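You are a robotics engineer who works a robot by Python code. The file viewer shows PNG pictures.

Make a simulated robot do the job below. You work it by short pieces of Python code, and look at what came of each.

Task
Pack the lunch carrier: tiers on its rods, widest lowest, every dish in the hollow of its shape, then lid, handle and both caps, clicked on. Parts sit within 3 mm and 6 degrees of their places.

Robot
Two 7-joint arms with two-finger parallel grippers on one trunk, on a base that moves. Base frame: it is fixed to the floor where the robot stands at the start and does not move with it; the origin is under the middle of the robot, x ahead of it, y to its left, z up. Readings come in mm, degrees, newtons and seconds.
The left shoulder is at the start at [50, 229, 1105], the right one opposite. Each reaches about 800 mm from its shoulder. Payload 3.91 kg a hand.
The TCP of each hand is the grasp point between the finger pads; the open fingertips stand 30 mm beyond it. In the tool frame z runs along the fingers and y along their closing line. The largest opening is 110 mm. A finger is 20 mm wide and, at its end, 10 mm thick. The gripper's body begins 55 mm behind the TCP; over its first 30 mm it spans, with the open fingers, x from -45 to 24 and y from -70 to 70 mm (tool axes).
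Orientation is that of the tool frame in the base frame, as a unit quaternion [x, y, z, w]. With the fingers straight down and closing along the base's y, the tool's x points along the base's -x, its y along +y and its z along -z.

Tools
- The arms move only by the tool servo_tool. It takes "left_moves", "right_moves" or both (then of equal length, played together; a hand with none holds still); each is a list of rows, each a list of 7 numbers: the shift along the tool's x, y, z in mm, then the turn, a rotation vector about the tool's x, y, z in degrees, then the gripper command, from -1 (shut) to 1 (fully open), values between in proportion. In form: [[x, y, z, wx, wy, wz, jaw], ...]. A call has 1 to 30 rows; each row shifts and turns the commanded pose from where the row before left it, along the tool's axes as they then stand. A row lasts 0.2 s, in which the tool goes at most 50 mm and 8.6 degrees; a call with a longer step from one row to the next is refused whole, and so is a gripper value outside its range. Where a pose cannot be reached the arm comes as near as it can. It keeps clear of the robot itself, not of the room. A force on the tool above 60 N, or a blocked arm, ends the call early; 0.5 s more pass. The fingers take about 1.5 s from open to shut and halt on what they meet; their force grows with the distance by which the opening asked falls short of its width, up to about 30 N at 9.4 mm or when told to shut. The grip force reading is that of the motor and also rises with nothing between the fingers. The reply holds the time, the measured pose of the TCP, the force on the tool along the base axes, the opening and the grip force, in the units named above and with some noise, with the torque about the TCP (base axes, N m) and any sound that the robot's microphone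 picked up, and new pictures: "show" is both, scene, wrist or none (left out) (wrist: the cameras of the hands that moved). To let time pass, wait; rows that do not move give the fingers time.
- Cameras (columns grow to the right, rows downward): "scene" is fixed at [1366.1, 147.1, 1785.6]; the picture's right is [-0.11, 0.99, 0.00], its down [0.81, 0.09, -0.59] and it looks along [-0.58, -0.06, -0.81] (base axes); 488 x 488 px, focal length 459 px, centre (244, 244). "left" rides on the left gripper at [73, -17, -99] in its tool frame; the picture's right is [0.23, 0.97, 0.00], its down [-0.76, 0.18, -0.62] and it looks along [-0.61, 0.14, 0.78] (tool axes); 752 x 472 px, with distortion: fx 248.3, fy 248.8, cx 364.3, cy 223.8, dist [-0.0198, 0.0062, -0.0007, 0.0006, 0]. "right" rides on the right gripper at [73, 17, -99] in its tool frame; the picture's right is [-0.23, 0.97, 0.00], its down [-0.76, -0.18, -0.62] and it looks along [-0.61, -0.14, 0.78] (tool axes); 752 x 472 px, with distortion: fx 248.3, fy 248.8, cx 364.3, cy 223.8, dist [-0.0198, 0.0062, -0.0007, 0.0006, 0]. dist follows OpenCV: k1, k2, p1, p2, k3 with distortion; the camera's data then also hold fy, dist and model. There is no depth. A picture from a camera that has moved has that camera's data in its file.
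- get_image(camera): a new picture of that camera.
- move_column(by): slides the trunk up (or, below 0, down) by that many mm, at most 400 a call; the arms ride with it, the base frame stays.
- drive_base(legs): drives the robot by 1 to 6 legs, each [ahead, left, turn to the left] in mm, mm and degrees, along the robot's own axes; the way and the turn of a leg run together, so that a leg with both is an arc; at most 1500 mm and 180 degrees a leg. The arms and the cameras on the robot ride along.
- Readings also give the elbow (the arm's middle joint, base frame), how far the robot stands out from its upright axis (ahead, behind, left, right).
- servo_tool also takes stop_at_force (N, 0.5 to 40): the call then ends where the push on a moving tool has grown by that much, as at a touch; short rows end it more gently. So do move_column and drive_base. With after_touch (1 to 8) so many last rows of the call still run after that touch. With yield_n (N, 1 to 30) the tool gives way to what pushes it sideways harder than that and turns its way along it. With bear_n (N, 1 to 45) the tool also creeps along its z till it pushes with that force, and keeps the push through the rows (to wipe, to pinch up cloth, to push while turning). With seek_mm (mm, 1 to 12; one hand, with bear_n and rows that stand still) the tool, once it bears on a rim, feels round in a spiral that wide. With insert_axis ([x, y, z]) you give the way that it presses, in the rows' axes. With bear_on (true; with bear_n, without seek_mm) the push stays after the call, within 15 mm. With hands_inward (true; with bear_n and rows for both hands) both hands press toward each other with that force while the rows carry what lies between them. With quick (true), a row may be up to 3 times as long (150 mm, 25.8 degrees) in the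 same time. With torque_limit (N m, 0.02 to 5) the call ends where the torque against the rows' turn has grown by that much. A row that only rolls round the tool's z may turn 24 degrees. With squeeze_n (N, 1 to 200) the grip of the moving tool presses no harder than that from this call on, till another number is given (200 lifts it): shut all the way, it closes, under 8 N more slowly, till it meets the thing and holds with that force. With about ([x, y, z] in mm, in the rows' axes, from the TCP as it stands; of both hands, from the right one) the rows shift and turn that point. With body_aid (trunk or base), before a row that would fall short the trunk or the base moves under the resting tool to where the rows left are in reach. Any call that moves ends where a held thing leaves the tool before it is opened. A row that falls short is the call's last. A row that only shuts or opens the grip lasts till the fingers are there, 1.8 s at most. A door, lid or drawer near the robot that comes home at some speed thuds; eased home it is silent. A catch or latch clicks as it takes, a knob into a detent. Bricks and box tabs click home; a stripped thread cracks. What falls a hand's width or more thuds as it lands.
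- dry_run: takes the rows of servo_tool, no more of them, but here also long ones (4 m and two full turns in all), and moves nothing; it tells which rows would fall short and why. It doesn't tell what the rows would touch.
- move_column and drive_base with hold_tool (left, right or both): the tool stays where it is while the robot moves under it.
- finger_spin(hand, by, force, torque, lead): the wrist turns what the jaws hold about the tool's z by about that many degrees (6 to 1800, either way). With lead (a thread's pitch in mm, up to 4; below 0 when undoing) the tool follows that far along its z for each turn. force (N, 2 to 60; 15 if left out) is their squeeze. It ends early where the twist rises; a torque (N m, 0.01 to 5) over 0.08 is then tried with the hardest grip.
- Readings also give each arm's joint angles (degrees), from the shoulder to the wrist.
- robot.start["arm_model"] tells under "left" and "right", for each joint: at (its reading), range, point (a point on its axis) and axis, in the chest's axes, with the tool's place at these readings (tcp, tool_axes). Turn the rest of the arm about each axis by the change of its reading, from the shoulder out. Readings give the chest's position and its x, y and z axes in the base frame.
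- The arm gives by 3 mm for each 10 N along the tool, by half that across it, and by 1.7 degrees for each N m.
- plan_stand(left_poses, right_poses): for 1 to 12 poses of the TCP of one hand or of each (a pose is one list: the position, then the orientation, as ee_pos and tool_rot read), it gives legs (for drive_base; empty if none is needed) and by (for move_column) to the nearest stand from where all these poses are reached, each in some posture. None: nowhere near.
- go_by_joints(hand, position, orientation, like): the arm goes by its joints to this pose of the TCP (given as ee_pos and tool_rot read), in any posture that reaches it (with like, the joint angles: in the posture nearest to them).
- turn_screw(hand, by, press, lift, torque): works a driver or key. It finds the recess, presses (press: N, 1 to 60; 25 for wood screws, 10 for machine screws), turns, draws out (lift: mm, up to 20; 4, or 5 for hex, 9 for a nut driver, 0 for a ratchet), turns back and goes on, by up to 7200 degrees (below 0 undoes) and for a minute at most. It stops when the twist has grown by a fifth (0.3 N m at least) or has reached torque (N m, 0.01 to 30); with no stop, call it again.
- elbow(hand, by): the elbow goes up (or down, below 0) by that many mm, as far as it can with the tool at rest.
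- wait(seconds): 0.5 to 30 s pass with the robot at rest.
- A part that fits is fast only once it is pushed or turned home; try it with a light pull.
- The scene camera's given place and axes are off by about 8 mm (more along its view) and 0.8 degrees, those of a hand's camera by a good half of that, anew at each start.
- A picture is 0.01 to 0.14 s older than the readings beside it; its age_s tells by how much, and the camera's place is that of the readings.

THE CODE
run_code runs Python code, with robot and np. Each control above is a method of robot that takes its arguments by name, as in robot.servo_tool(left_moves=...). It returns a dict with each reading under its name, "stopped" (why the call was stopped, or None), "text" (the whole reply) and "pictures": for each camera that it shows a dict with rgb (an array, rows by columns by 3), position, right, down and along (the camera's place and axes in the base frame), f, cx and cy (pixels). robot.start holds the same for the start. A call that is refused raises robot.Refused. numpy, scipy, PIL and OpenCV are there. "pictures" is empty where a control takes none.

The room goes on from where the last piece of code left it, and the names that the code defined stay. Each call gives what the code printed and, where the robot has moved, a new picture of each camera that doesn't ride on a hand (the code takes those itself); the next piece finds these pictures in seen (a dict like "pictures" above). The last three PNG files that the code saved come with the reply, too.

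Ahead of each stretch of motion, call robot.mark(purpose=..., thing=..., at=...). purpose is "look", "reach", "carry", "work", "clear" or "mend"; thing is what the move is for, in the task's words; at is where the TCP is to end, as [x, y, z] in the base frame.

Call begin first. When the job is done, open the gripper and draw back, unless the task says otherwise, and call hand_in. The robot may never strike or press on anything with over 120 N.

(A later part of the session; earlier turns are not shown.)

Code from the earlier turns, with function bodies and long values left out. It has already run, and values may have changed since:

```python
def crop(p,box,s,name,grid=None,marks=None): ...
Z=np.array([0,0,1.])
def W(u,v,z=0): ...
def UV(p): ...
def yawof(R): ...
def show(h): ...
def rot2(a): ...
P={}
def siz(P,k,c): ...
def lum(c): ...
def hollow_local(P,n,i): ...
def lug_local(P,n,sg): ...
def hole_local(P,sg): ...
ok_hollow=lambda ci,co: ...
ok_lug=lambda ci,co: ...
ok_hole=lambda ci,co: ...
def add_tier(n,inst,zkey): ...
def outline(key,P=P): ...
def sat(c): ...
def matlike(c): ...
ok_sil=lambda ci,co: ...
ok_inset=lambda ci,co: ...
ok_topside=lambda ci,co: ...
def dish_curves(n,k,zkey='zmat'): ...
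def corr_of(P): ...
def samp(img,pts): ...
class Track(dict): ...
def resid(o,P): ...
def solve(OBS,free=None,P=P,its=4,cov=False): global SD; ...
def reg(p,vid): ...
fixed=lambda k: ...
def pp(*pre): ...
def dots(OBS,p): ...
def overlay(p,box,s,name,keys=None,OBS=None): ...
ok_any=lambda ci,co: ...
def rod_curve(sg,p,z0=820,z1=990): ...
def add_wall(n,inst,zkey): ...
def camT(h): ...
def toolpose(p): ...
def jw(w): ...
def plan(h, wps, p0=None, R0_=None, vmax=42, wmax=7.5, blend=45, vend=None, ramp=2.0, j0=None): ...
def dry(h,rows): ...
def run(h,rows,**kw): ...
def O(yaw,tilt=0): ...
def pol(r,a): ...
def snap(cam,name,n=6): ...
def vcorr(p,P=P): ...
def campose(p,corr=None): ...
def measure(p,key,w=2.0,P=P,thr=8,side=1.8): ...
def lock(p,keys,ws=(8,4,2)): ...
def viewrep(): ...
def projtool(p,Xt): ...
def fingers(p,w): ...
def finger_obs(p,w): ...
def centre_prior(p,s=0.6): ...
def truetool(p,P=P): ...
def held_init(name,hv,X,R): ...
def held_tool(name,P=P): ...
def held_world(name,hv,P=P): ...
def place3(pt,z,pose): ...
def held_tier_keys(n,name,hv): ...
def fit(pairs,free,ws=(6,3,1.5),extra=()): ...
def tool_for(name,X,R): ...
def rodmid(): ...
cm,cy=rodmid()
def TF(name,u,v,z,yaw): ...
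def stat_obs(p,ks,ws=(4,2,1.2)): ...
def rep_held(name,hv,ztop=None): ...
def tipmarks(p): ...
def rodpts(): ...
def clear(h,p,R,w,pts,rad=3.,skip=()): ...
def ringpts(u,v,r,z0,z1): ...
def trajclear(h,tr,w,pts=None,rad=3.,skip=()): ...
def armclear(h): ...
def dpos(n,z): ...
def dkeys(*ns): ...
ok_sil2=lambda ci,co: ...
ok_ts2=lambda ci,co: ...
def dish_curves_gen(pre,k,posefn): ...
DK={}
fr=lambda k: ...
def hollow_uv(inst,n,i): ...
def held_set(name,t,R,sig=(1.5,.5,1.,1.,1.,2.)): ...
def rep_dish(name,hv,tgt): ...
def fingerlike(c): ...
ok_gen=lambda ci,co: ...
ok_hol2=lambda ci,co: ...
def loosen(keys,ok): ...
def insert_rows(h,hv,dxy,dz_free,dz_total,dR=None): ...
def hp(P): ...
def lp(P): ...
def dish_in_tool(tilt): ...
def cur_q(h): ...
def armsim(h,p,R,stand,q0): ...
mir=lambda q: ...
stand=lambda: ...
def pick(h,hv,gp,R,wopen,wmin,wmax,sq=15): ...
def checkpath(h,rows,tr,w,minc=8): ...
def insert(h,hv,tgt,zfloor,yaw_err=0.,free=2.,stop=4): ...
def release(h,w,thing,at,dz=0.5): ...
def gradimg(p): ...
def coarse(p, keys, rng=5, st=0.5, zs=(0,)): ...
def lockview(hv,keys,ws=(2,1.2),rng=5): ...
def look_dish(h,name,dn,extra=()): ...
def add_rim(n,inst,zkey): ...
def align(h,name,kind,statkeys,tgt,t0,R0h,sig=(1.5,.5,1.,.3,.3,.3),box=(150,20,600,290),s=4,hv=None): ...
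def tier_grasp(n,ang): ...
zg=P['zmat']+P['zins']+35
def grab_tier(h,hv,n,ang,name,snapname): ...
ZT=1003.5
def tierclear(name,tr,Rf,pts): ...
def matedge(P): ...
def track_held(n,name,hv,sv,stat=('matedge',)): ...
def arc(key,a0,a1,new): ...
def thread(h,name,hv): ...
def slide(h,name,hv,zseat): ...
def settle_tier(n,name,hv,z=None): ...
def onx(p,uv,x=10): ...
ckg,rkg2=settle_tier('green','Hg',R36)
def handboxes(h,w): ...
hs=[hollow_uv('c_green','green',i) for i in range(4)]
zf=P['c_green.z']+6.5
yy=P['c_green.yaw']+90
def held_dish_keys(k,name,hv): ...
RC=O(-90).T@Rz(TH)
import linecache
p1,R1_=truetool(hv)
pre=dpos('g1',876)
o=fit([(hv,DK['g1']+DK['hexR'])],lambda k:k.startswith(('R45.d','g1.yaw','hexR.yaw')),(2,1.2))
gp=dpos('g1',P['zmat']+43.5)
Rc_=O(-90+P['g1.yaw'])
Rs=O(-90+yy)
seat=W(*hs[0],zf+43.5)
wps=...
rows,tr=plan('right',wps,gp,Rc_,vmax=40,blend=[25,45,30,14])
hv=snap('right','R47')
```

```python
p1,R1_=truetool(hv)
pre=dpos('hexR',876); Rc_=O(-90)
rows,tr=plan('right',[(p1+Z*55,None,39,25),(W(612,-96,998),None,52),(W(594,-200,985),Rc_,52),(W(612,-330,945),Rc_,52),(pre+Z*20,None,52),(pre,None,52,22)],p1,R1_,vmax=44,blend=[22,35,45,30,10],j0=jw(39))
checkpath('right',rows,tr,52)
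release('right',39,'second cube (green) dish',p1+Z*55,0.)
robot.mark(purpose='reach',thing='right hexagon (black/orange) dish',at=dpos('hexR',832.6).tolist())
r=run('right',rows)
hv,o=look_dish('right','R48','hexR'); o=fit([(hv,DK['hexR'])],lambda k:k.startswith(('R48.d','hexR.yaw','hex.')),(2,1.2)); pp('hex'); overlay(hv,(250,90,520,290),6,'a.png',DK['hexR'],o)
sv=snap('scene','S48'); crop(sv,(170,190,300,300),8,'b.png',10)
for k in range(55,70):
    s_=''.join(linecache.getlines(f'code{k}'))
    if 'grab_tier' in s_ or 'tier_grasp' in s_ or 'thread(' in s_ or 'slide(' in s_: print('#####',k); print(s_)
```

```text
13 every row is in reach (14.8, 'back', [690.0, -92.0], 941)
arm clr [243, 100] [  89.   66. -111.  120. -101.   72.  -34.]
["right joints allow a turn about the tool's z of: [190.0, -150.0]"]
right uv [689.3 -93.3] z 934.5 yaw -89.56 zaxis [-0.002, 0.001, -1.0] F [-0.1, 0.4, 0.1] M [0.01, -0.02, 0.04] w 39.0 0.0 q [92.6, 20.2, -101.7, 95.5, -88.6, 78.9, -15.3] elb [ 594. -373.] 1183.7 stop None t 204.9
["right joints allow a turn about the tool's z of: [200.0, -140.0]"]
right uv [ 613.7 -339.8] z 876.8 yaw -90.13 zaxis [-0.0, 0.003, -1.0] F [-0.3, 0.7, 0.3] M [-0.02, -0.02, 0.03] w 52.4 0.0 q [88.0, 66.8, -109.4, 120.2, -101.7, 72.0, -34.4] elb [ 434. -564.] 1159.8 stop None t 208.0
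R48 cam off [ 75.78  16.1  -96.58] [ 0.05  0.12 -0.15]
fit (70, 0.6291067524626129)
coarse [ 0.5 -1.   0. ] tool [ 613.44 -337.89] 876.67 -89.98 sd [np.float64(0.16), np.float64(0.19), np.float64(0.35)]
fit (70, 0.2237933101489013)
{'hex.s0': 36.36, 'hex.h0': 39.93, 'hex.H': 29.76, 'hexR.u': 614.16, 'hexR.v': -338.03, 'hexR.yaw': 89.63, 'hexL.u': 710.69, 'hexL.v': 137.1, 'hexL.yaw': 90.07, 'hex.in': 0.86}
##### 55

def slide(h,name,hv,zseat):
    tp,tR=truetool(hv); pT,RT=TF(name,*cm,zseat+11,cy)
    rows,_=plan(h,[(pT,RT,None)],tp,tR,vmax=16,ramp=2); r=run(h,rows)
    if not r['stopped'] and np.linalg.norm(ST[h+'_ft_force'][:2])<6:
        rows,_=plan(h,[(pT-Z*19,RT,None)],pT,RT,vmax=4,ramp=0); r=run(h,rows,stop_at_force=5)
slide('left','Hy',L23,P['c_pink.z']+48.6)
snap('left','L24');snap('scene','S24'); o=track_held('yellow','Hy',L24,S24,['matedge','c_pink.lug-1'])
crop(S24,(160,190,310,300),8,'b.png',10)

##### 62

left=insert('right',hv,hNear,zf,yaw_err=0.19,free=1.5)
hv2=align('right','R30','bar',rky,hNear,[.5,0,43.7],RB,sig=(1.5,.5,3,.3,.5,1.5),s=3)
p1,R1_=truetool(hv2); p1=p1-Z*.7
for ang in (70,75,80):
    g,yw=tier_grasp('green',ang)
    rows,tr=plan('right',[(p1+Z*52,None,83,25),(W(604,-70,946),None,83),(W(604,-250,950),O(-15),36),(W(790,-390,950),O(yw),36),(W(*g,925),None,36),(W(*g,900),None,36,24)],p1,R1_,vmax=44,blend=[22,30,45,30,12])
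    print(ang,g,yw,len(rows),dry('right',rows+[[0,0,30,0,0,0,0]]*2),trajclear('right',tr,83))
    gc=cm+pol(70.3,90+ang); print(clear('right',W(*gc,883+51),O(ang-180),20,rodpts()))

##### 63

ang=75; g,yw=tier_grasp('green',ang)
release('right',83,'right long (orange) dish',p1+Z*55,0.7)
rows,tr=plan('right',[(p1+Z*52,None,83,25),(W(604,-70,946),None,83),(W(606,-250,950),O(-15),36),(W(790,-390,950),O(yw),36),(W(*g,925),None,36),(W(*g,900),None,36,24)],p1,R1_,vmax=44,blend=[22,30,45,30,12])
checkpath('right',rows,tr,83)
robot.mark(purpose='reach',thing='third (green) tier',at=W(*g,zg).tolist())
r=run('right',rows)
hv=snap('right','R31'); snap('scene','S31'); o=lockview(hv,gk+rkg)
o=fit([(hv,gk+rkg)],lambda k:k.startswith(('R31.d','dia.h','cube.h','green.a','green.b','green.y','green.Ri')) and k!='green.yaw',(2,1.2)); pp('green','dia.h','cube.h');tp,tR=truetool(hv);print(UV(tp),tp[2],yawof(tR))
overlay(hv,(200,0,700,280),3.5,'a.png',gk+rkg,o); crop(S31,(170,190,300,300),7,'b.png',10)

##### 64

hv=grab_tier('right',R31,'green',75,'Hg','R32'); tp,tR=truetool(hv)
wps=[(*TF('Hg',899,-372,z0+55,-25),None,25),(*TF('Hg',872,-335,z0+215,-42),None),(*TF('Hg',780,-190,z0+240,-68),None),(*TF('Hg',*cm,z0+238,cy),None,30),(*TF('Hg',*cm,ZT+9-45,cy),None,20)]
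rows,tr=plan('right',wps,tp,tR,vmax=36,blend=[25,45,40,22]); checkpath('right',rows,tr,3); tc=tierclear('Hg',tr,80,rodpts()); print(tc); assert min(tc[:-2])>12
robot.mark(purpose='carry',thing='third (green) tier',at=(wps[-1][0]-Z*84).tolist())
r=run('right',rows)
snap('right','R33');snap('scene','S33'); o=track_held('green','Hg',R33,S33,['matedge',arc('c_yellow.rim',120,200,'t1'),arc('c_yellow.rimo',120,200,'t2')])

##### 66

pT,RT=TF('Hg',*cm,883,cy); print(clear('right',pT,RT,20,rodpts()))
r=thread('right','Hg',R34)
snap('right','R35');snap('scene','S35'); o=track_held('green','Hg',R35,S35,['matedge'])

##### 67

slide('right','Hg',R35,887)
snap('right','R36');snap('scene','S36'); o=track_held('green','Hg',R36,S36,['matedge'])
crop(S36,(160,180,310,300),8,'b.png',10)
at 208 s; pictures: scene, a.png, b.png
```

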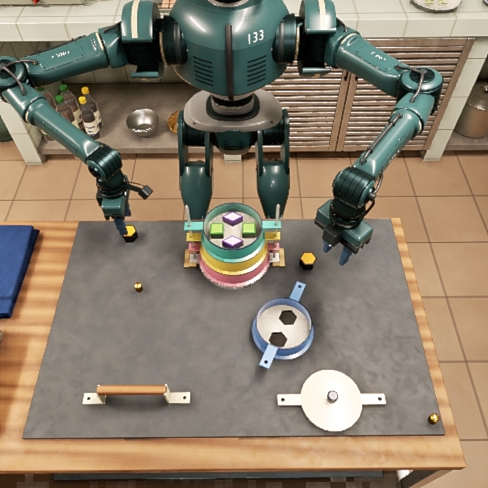

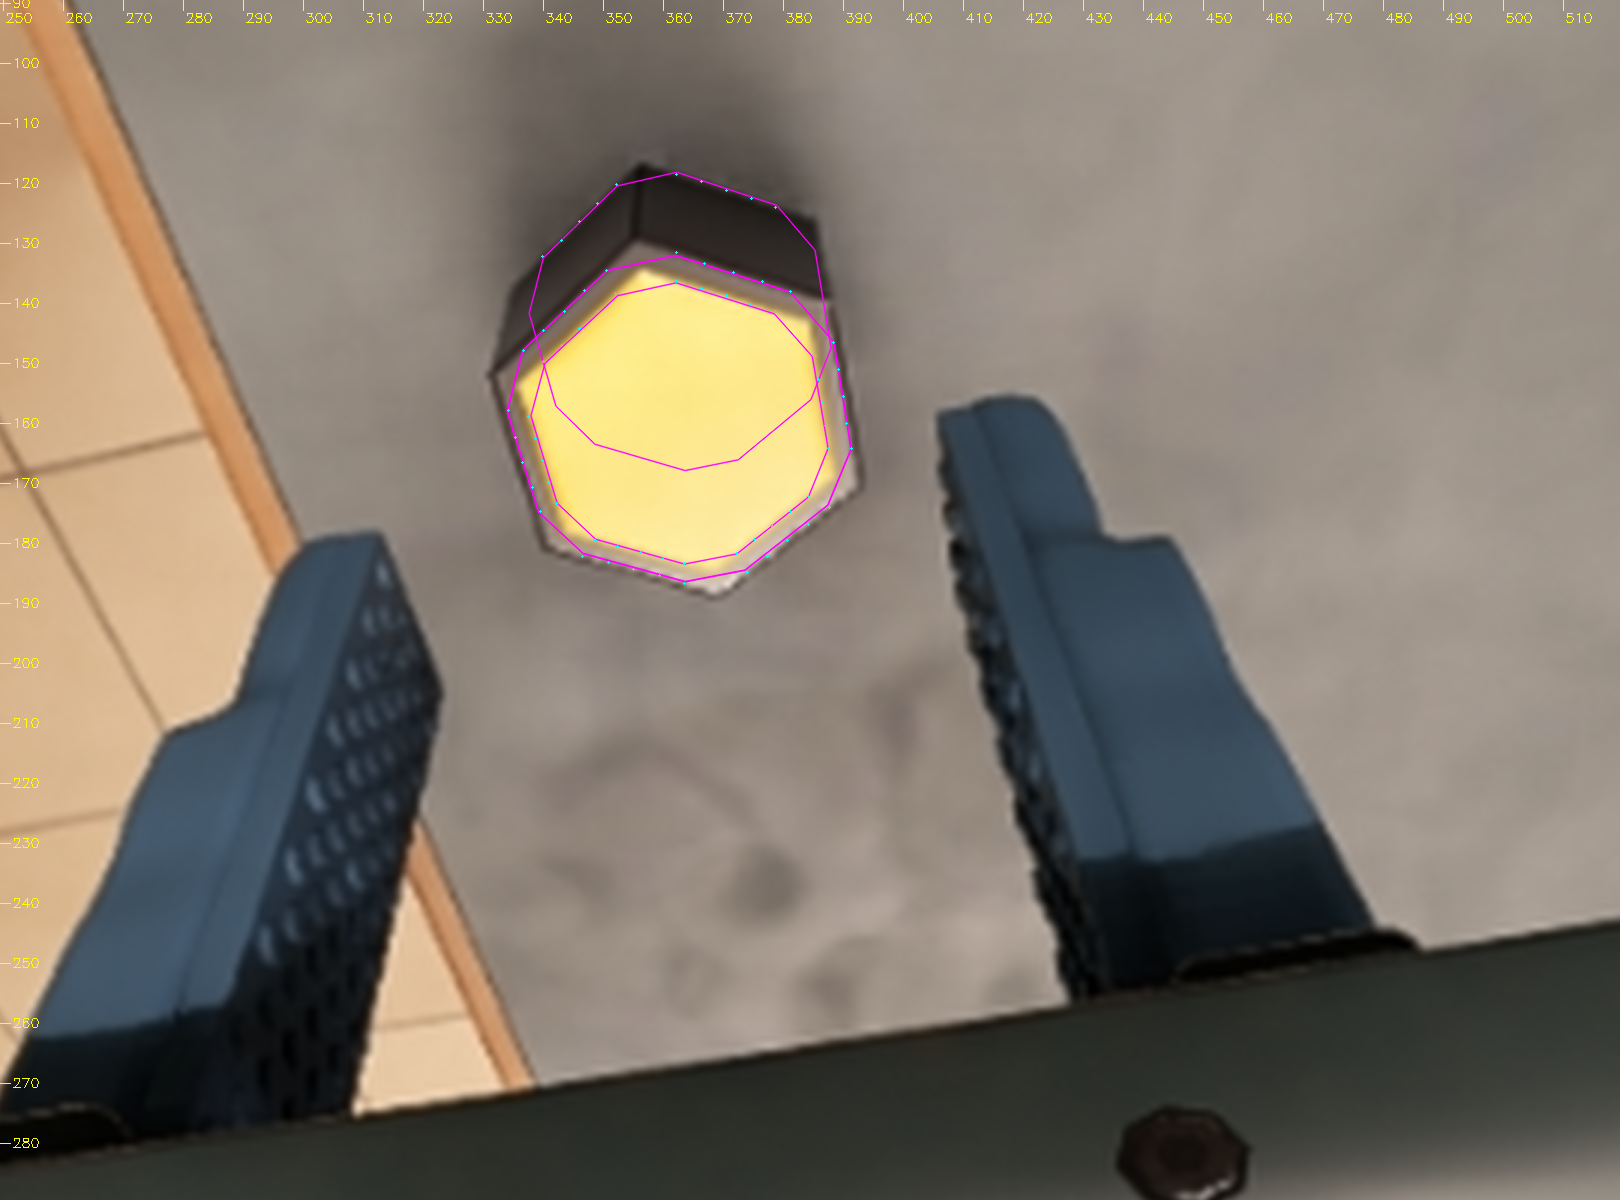

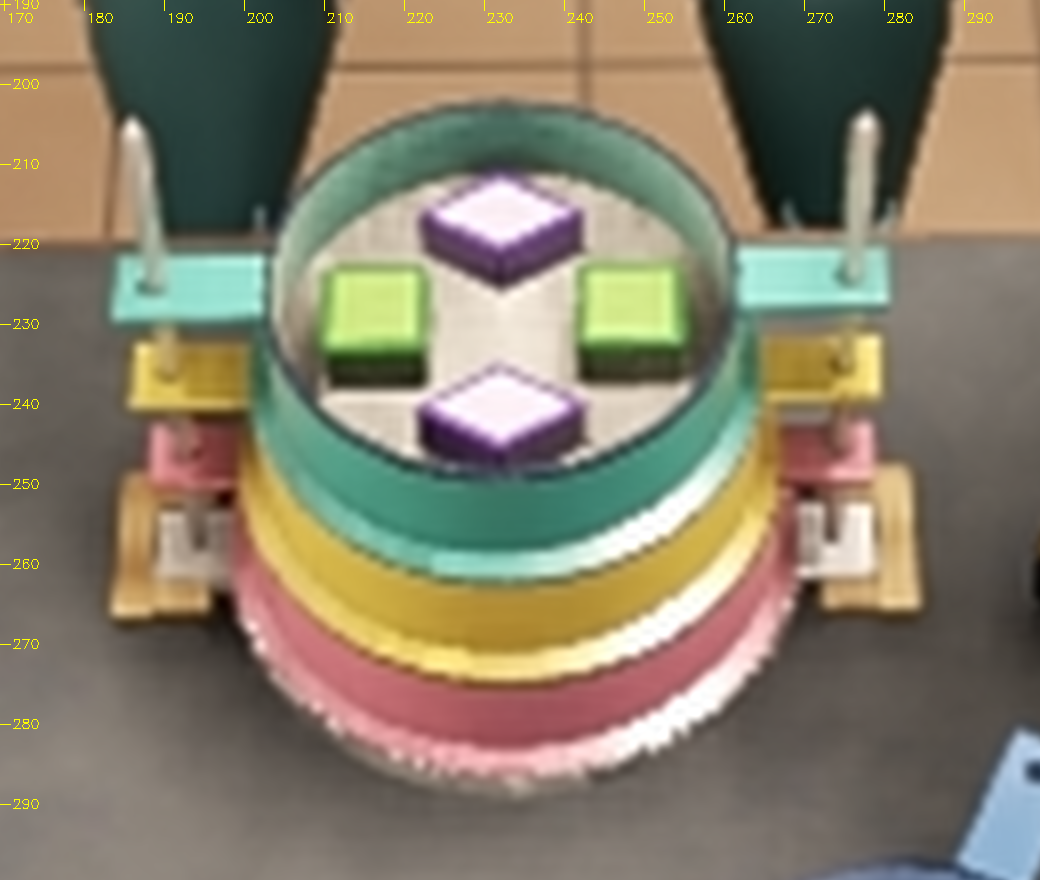

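```python
bk=['blue.h0','blue.h1']; loosen(bk,ok_hol2); rkb=add_rim('blue','blue','zmat')
ang=67.5; g,yw=tier_grasp('blue',ang); print(g,yw); show('left')
rows,tr=plan('left',[(W(g[0]-6,g[1]+22,945),O(yw),36),(W(*g,922),None,36),(W(*g,900),None,36,24)],vmax=40,blend=[35,10])
checkpath('left',rows,tr,36); print(dry('left',rows+[[0,0,30,0,0,0,0]]*2))
robot.mark(purpose='reach',thing='top (blue) tier',at=W(*g,zg).tolist())
r=run('left',rows)
hv=snap('left','L49'); o=lockview(hv,bk+rkb)
o=fit([(hv,bk+rkb)],lambda k:k.startswith(('L49.d','hex.h0','blue.a','blue.b','blue.y','blue.Ri')) and k!='blue.yaw',(2,1.2)); pp('blue','hex.h0');tp,tR=truetool(hv);print(UV(tp),tp[2],yawof(tR))
overlay(hv,(150,0,700,300),3.2,'a.png',bk+rkb,o)
```

```text
[854.11  19.21] -47.56418273035614
left uv [798.6 173.8] z 986.3 yaw -47.7 zaxis [-0.001, 0.003, -1.0] F [-0.5, -1.0, 0.7] M [-0.03, 0.0, 0.01] w 35.7 0.1 q [96.2, 36.9, -99.7, 76.2, 96.2, -85.5, -9.3] elb [553. 343.] 1195.5 stop None t 208.0
8 every row is in reach (71.2, 'body', [822.0, 110.0], 967)
arm clr [151, 88] [  85.    4. -100.   40.   95.  -79.  -12.]
every row is in reach
["left joints allow a turn about the tool's z of: [160.0, -180.0]"]
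left uv [853.2  17.6] z 899.3 yaw -47.7 zaxis [-0.002, 0.001, -1.0] F [0.9, 0.2, -0.8] M [-0.03, 0.01, 0.02] w 35.7 0.0 q [84.9, 4.0, -100.3, 40.5, 94.8, -79.4, -11.6] elb [601. 176.] 1143.0 stop None t 209.9
L49 cam off [ 74.64 -18.45 -97.95] [-0.09  0.01  0.07]
fit (133, 0.19954278334625572)
coarse [-1. -1.  1.] tool [853.76  18.26] 898.52 -47.76 sd [np.float64(0.16), np.float64(0.18), np.float64(0.13)]
fit (143, 0.1258597779706352)
{'hex.h0': 39.45, 'blue.u': 900.66, 'blue.v': 61.77, 'blue.yaw': -25.06, 'blue.R': 64, 'blue.a0': 30.94, 'blue.b0': -0.01, 'blue.y0': 0.13, 'blue.a1': -30.93, 'blue.b1': -0.03, 'blue.y1': 0.09, 'blue.Ri': 61.71, 'blue.Rf': 70.0}
[853.37  18.24] 899.1332926800604 -47.76889166335184
at 210 s; pictures: scene, a.png
```

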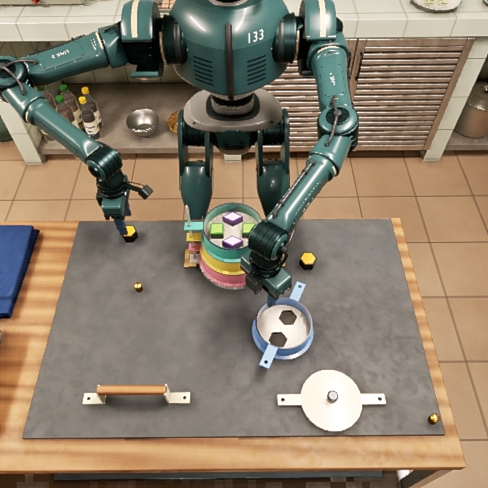

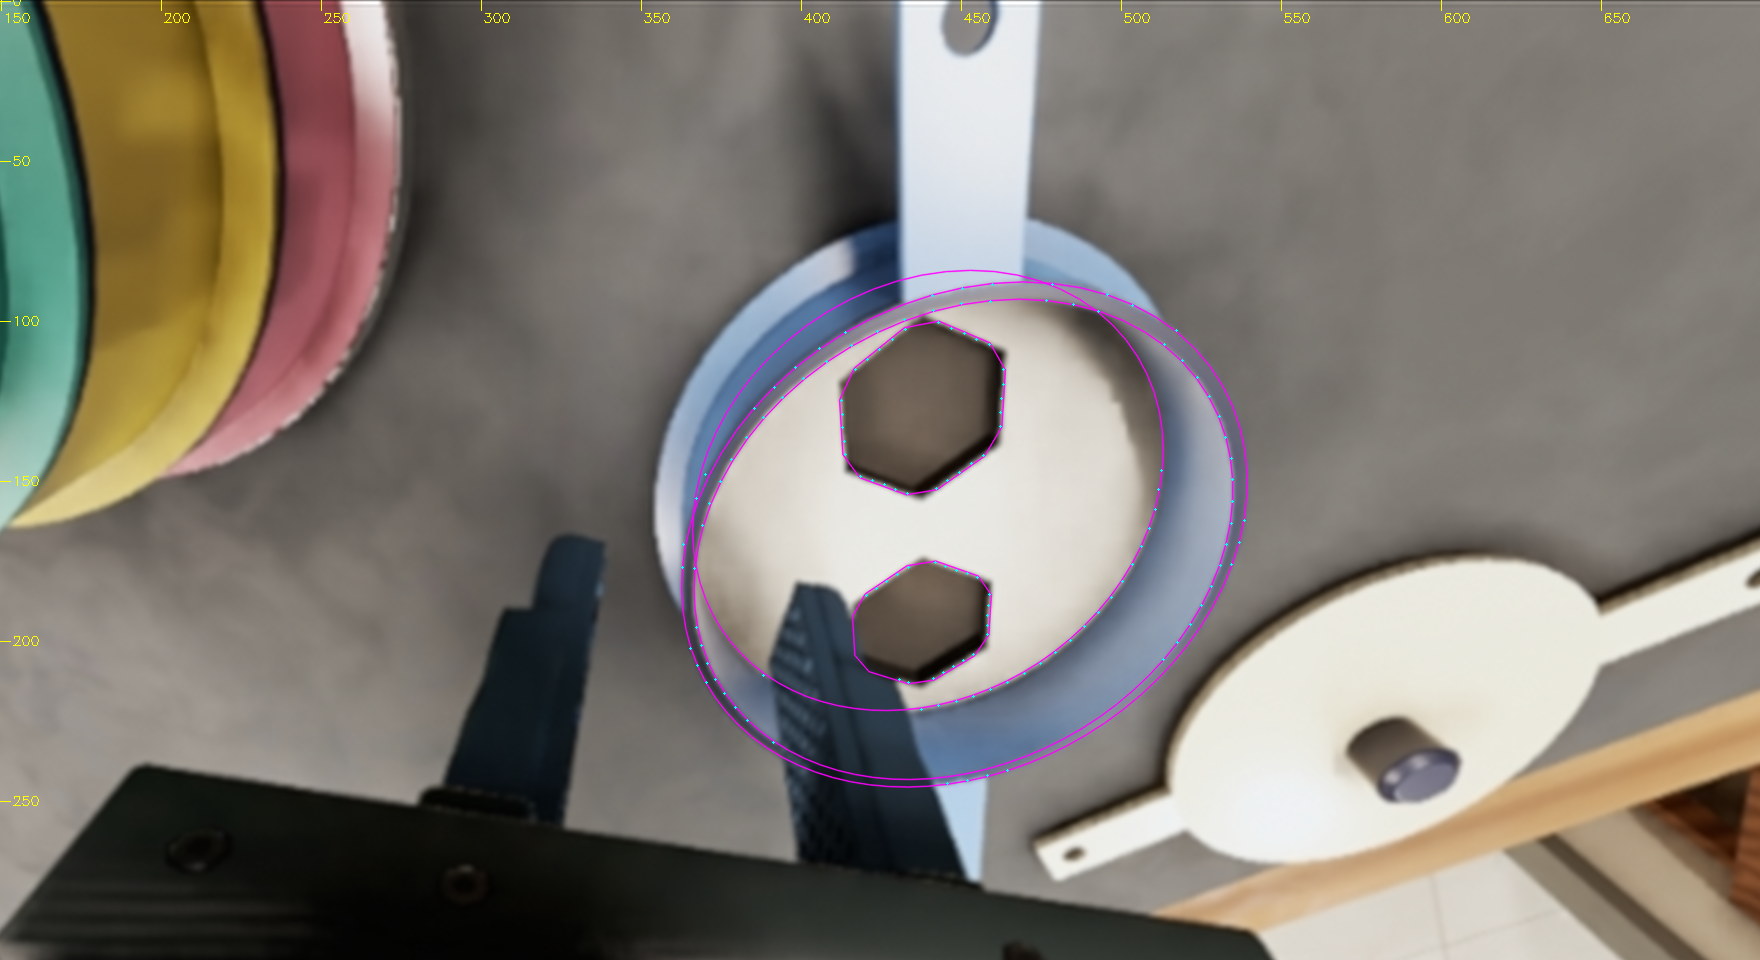

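```python
z0=P['zmat']
hv=grab_tier('left',L49,'blue',67.5,'Hb','L50'); tp,tR=truetool(hv)
wps=[(*TF('Hb',899,61,z0+55,-25),None,25),(*TF('Hb',862,50,z0+215,-42),None),(*TF('Hb',780,0,z0+240,-68),None),(*TF('Hb',*cm,z0+238,cy),None,30),(*TF('Hb',*cm,ZT+9-45,cy),None,20)]
rows,tr=plan('left',wps,tp,tR,vmax=36,blend=[25,45,40,22]); checkpath('left',rows,tr,3); tc=tierclear('Hb',tr,73,rodpts()); print(tc); assert min(tc[:-2])>12
robot.mark(purpose='carry',thing='top (blue) tier',at=(wps[-1][0]-Z*40).tolist())
r=run('left',rows)
snap('left','L51');snap('scene','S51'); o=track_held('blue','Hb',L51,S51,['matedge'])
```

```text
["left joints allow a turn about the tool's z of: [150.0, -190.0]"]
left uv [854.1  19.3] z 841.5 yaw -47.23 zaxis [0.002, -0.005, -1.0] F [-0.2, 1.2, -0.1] M [0.02, 0.01, 0.02] w 2.7 29.9 q [78.4, 0.4, -99.8, 31.7, 92.4, -74.8, -15.6] elb [597. 153.] 1108.1 stop None t 212.1
L50 cam off [ 73.81 -17.89 -98.74] [0.01 0.02 0.  ]
fit (54, 0.17209489993059696)
coarse [ 1.   0.5 -1. ] tool [854.03  18.94] 841.85 -47.3 sd [np.float64(0.17), np.float64(0.17), np.float64(0.24)]
fit (54, 0.09236556123586595)
[ 0.05 63.51 52.62] [-0.03, 0.06, 0.06, -0.05, -0.09, -0.17]
18 every row is in reach (59.9, 't-', [722.0, 1.0], 1078)
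arm clr [123, 49] [ 97.  22. -91. 107.  97. -89. -28.]
[112, 111, 110, 109, 107, 105, 104, 87, 71, 54, 40, 31, 30, 34, 31, 28, 13, 8]
["left joints allow a turn about the tool's z of: [140.0, -240.0]"]
left uv [632.1 -27.7] z 1019.6 yaw -112.47 zaxis [-0.007, 0.002, -1.0] F [0.0, 0.2, -0.9] M [0.01, 0.08, -0.03] w 2.7 29.7 q [99.3, 21.6, -92.9, 106.8, 98.7, -88.2, -27.9] elb [587. 269.] 1214.2 stop None t 216.0
L51 cam off [ 72.54 -17.31 -98.44] [-0.09  0.03  0.04]
fit (142, 0.13666816954647573)
held [692.91 -50.88] 967.46 axis [0.0078, -0.005, 1.0] yaw -90.0758011715622
  hole [ 693.11 -155.16] 1015.1 off [2.96 1.1 ]
  hole [693.39  52.83] 1016.4 off [2.46 1.6 ]
tool [634.71 -27.02] 1020.31 -112.53 [('L51', '.h0', 29, np.float64(0.04)), ('L51', '.h1', 23, np.float64(0.05)), ('L51', 'dge', 39, np.float64(-0.02)), ('S51', '.h0', 25, np.float64(0.07)), ('S51', '.h1', 26, np.float64(0.02))]
at 216 s; pictures: scene, b.png, a.png
```

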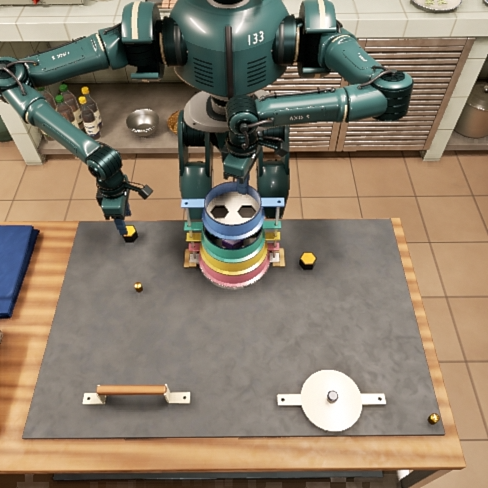

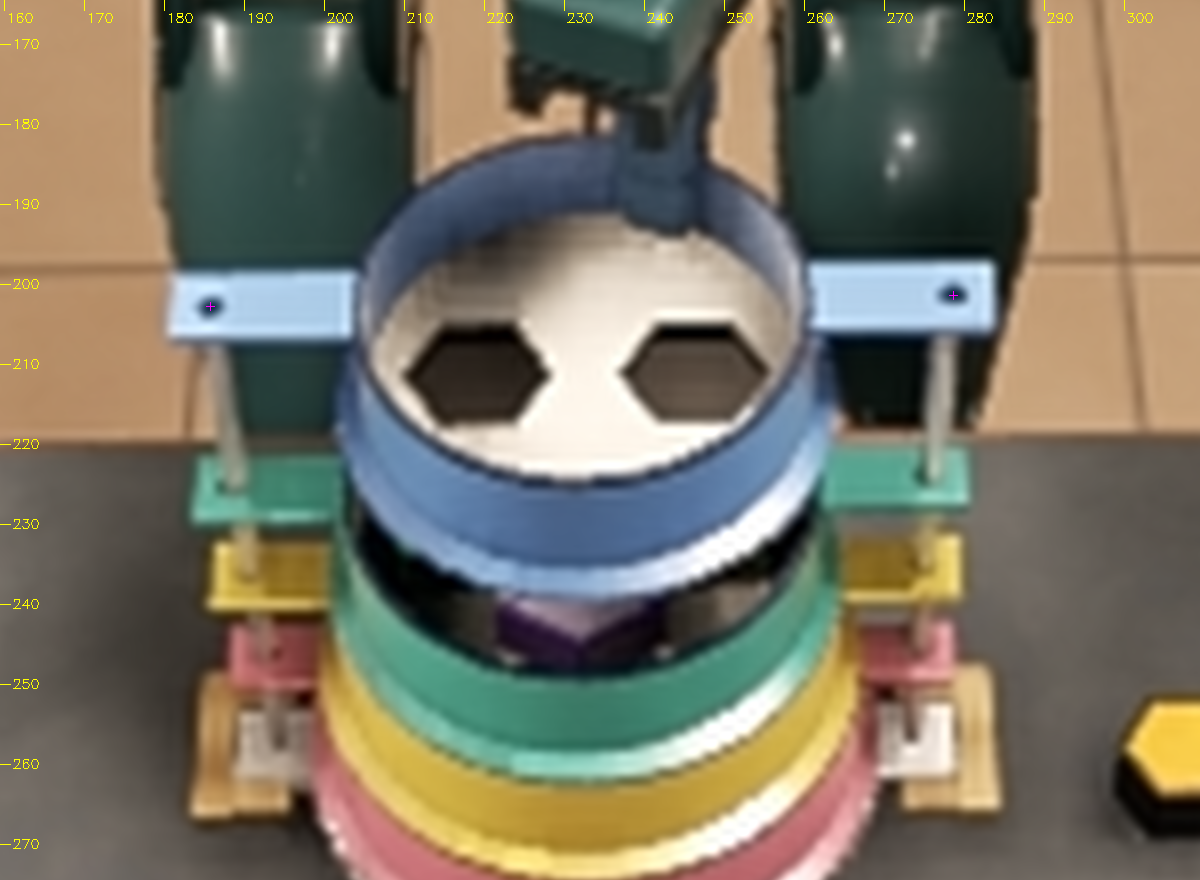

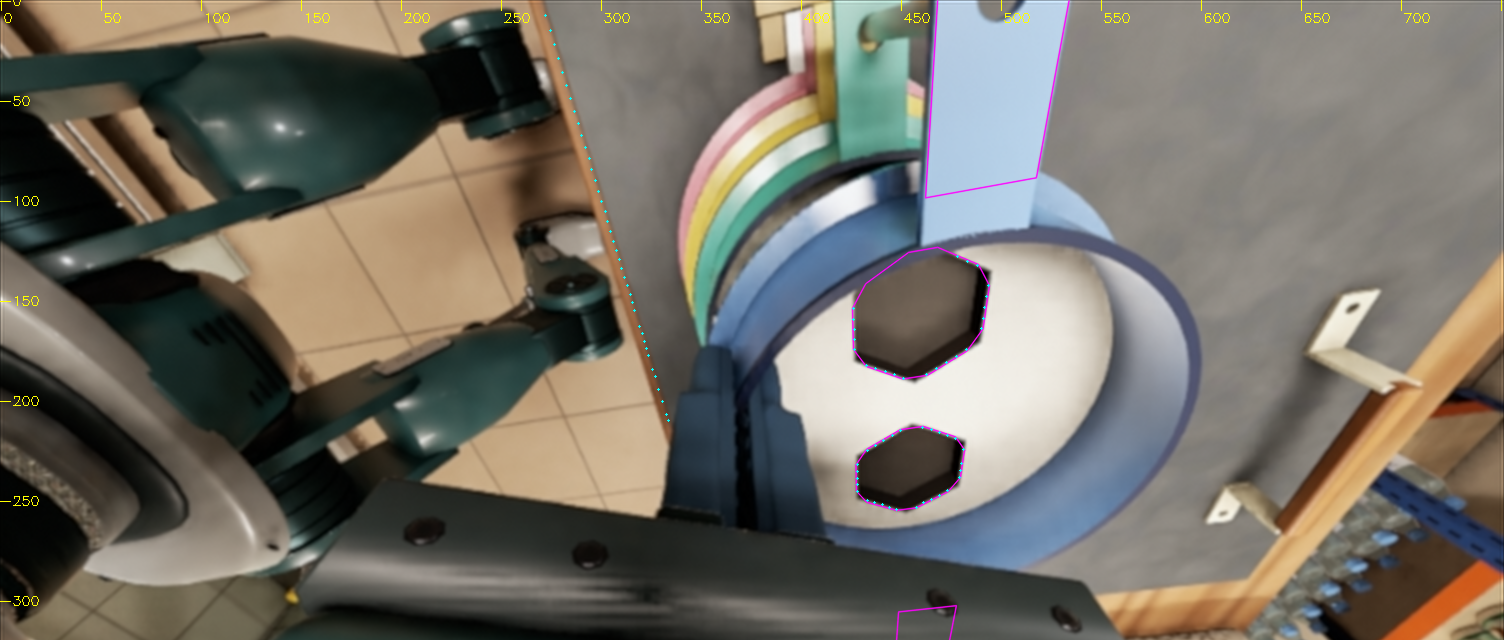

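```python
o=track_held('blue','Hb',L51,S51,['matedge',arc('c_green.rim',200,265,'t1'),arc('c_green.rimo',200,265,'t2')])
X,R=held_world('Hb',L51); assert np.linalg.norm(UV(X)-[692.9,-50.9])<1.2
r=thread('left','Hb',L51)
snap('left','L52');snap('scene','S52'); o=track_held('blue','Hb',L52,S52,['matedge'])
```

```text
fit (142, 0.13798293782957763)
held [692.91 -50.88] 967.46 axis [0.0078, -0.005, 1.0] yaw -90.07552481527627
  hole [ 693.11 -155.16] 1015.1 off [2.96 1.1 ]
  hole [693.39  52.83] 1016.4 off [2.46 1.6 ]
tool [634.71 -27.02] 1020.31 -112.53 [('L51', '.h0', 29, np.float64(0.04)), ('L51', '.h1', 23, np.float64(0.05)), ('L51', 'dge', 39, np.float64(-0.02)), ('S51', '.h0', 25, np.float64(0.07)), ('S51', '.h1', 26, np.float64(0.02))]
["left joints allow a turn about the tool's z of: [140.0, -200.0]"]
left uv [630.9 -29. ] z 988.0 yaw -112.79 zaxis [0.005, -0.006, -1.0] F [0.7, -0.5, -1.0] M [-0.01, 0.06, 0.1] w 2.7 30.4 q [96.1, 21.8, -95.0, 108.2, 94.5, -85.3, -27.1] elb [587. 269.] 1197.7 stop None t 218.4
L52 cam off [ 72.56 -18.53 -99.17] [ 0.08 -0.01 -0.03]
fit (148, 0.1375134546141456)
held [690.34 -52.25] 936.83 axis [0.0015, 0.0023, 1.0] yaw -90.22102051669391
  hole [ 690.02 -156.14] 985.4 off [-0.13  0.12]
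  hole [690.83  51.85] 984.9 off [-0.1   0.62]
tool [631.92 -27.86] 988.89 -112.79 [('L52', '.h0', 30, np.float64(0.03)), ('L52', '.h1', 23, np.float64(0.07)), ('L52', 'dge', 40, np.float64(-0.01)), ('S52', '.h0', 30, np.float64(-0.02)), ('S52', '.h1', 25, np.float64(0.06))]
at 218 s; pictures: scene, b.png, a.png
```

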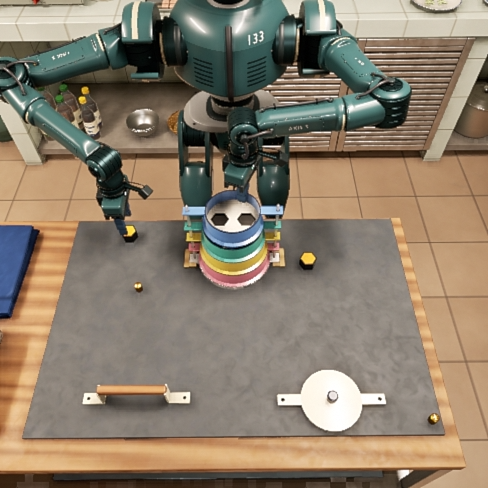

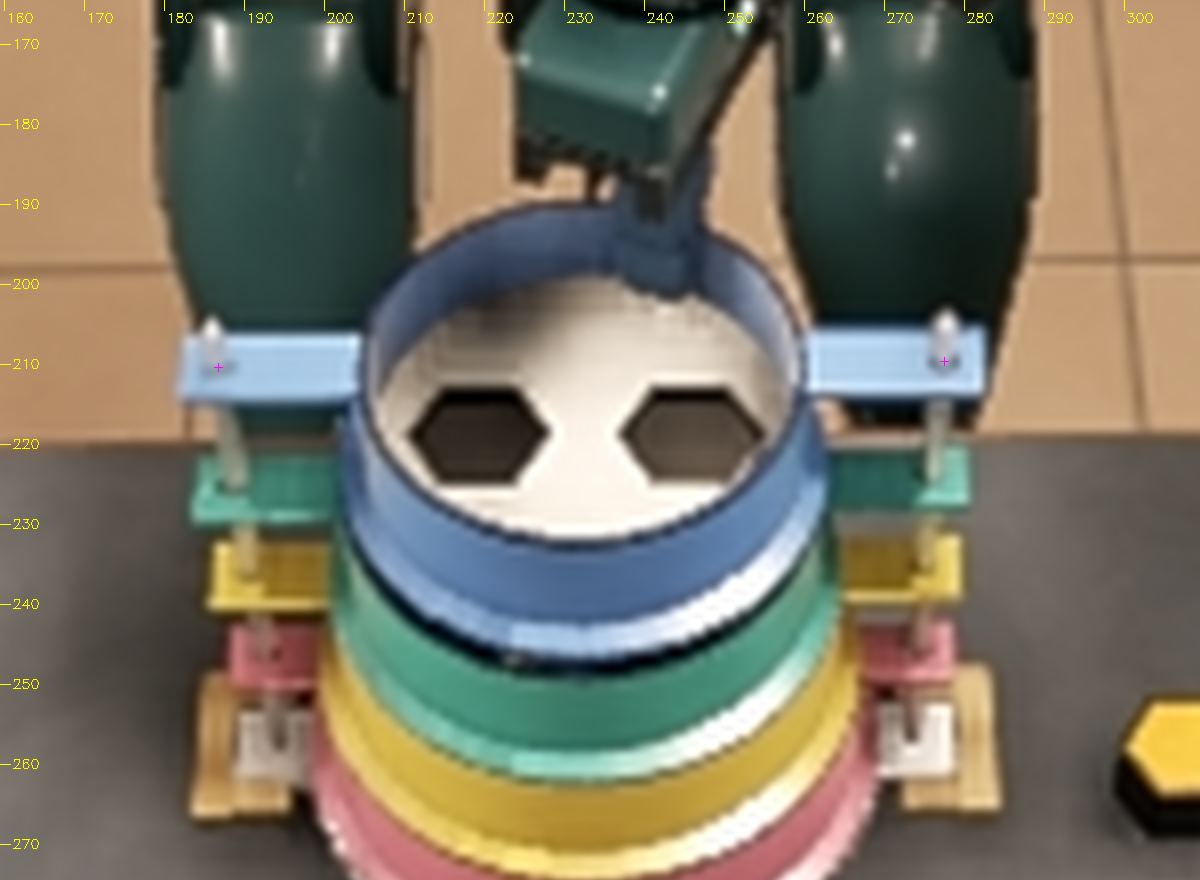

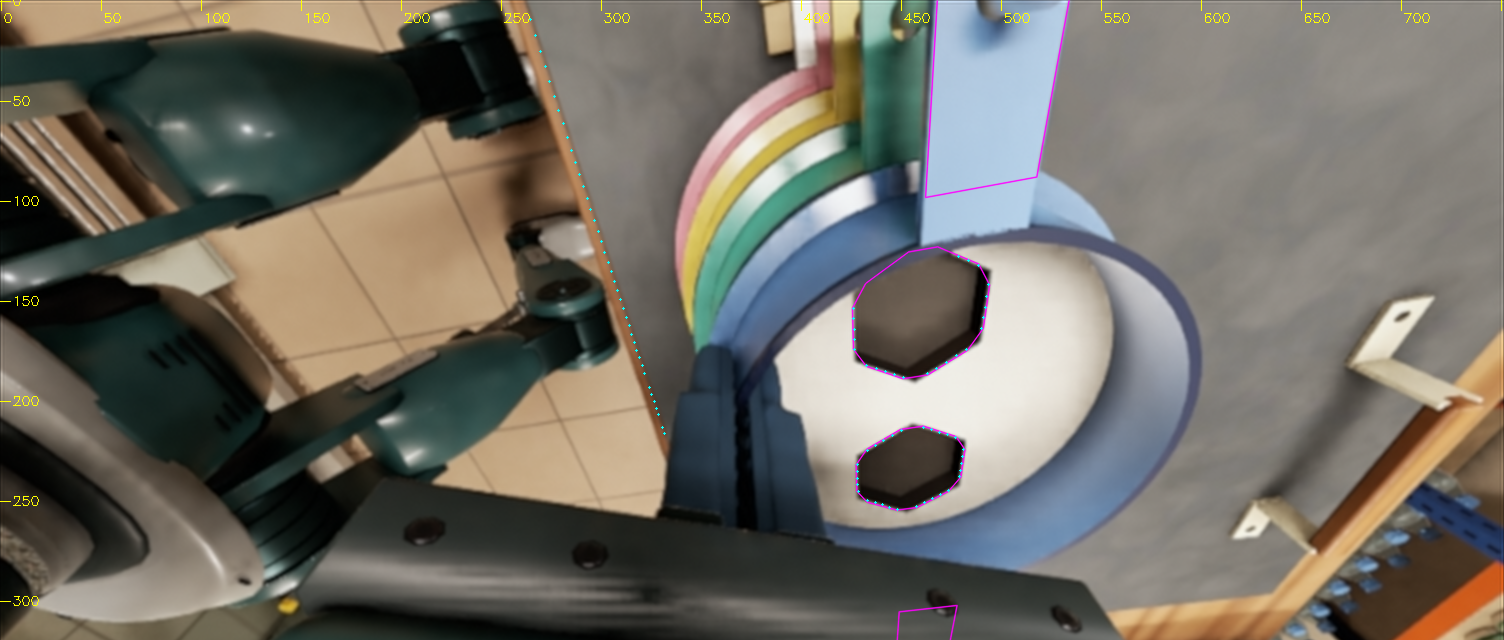

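```python
tp,tR=truetool(L52); pT,RT=TF('Hb',690.45,-52.9,923.5,cy)
rows,_=plan('left',[(pT,RT,None)],tp,tR,vmax=3.5,ramp=0); r=run('left',rows,stop_at_force=5)
snap('left','L53');snap('scene','S53'); o=track_held('blue','Hb',L53,S53,['matedge'])
crop(S53,(160,180,310,300),8,'b.png',10)
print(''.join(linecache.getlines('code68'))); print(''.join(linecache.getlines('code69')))
```

```text
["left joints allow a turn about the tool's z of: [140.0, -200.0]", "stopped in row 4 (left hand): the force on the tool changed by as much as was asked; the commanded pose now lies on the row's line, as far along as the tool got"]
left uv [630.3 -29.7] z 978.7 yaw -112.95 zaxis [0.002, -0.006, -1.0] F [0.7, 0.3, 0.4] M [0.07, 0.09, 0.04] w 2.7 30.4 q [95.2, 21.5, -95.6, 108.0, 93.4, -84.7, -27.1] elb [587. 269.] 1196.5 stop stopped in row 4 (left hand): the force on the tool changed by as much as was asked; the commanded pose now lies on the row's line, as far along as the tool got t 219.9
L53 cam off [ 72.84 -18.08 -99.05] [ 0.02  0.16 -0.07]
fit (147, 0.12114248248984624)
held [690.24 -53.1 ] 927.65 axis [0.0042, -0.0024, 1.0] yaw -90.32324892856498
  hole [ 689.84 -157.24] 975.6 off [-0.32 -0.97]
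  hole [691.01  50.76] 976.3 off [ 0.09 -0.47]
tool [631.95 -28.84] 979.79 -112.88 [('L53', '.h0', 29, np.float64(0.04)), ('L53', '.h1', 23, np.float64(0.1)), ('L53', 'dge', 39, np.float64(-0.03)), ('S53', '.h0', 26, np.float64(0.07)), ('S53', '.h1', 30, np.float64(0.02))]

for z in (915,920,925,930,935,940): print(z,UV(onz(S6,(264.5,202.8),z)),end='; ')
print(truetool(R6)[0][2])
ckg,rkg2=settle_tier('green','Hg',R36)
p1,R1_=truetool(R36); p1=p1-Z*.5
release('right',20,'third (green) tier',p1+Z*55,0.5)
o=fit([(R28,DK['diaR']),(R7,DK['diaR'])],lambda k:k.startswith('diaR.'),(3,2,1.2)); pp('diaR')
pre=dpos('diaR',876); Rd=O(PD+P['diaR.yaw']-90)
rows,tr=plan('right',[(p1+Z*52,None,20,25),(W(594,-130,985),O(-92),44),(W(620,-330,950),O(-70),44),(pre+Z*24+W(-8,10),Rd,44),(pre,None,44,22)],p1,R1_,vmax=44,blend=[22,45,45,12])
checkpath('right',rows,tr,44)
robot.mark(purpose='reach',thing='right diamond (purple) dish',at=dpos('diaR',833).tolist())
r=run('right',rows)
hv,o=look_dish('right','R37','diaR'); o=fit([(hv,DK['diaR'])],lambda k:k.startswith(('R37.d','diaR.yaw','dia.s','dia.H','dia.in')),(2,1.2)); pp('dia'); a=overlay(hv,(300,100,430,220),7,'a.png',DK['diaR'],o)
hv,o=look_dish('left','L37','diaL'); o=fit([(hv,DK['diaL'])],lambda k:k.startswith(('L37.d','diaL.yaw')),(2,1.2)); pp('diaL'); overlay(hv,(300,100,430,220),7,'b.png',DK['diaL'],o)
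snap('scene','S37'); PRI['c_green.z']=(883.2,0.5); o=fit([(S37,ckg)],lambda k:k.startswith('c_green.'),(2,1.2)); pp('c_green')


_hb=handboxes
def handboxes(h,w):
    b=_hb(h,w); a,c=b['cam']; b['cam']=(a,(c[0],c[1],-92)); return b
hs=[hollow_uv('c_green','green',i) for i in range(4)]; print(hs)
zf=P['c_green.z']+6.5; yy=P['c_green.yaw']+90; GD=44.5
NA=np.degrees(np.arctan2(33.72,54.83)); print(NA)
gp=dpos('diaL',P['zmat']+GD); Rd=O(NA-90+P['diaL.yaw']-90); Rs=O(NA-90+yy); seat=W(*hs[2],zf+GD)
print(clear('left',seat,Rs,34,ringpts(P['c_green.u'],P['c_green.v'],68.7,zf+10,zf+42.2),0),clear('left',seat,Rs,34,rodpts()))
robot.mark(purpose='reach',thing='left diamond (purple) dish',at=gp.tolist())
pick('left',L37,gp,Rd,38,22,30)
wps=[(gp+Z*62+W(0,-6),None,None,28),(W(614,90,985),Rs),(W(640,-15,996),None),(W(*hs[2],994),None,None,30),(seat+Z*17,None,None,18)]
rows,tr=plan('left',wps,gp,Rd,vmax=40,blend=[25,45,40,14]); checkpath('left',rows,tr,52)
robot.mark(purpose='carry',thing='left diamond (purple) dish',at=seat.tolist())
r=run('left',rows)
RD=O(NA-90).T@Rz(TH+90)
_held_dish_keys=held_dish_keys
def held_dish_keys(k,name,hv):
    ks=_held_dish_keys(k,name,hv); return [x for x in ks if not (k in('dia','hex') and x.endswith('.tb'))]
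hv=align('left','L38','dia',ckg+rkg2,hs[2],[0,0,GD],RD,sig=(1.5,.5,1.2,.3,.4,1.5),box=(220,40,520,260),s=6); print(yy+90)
at 220 s; pictures: scene, a.png, b.png
```

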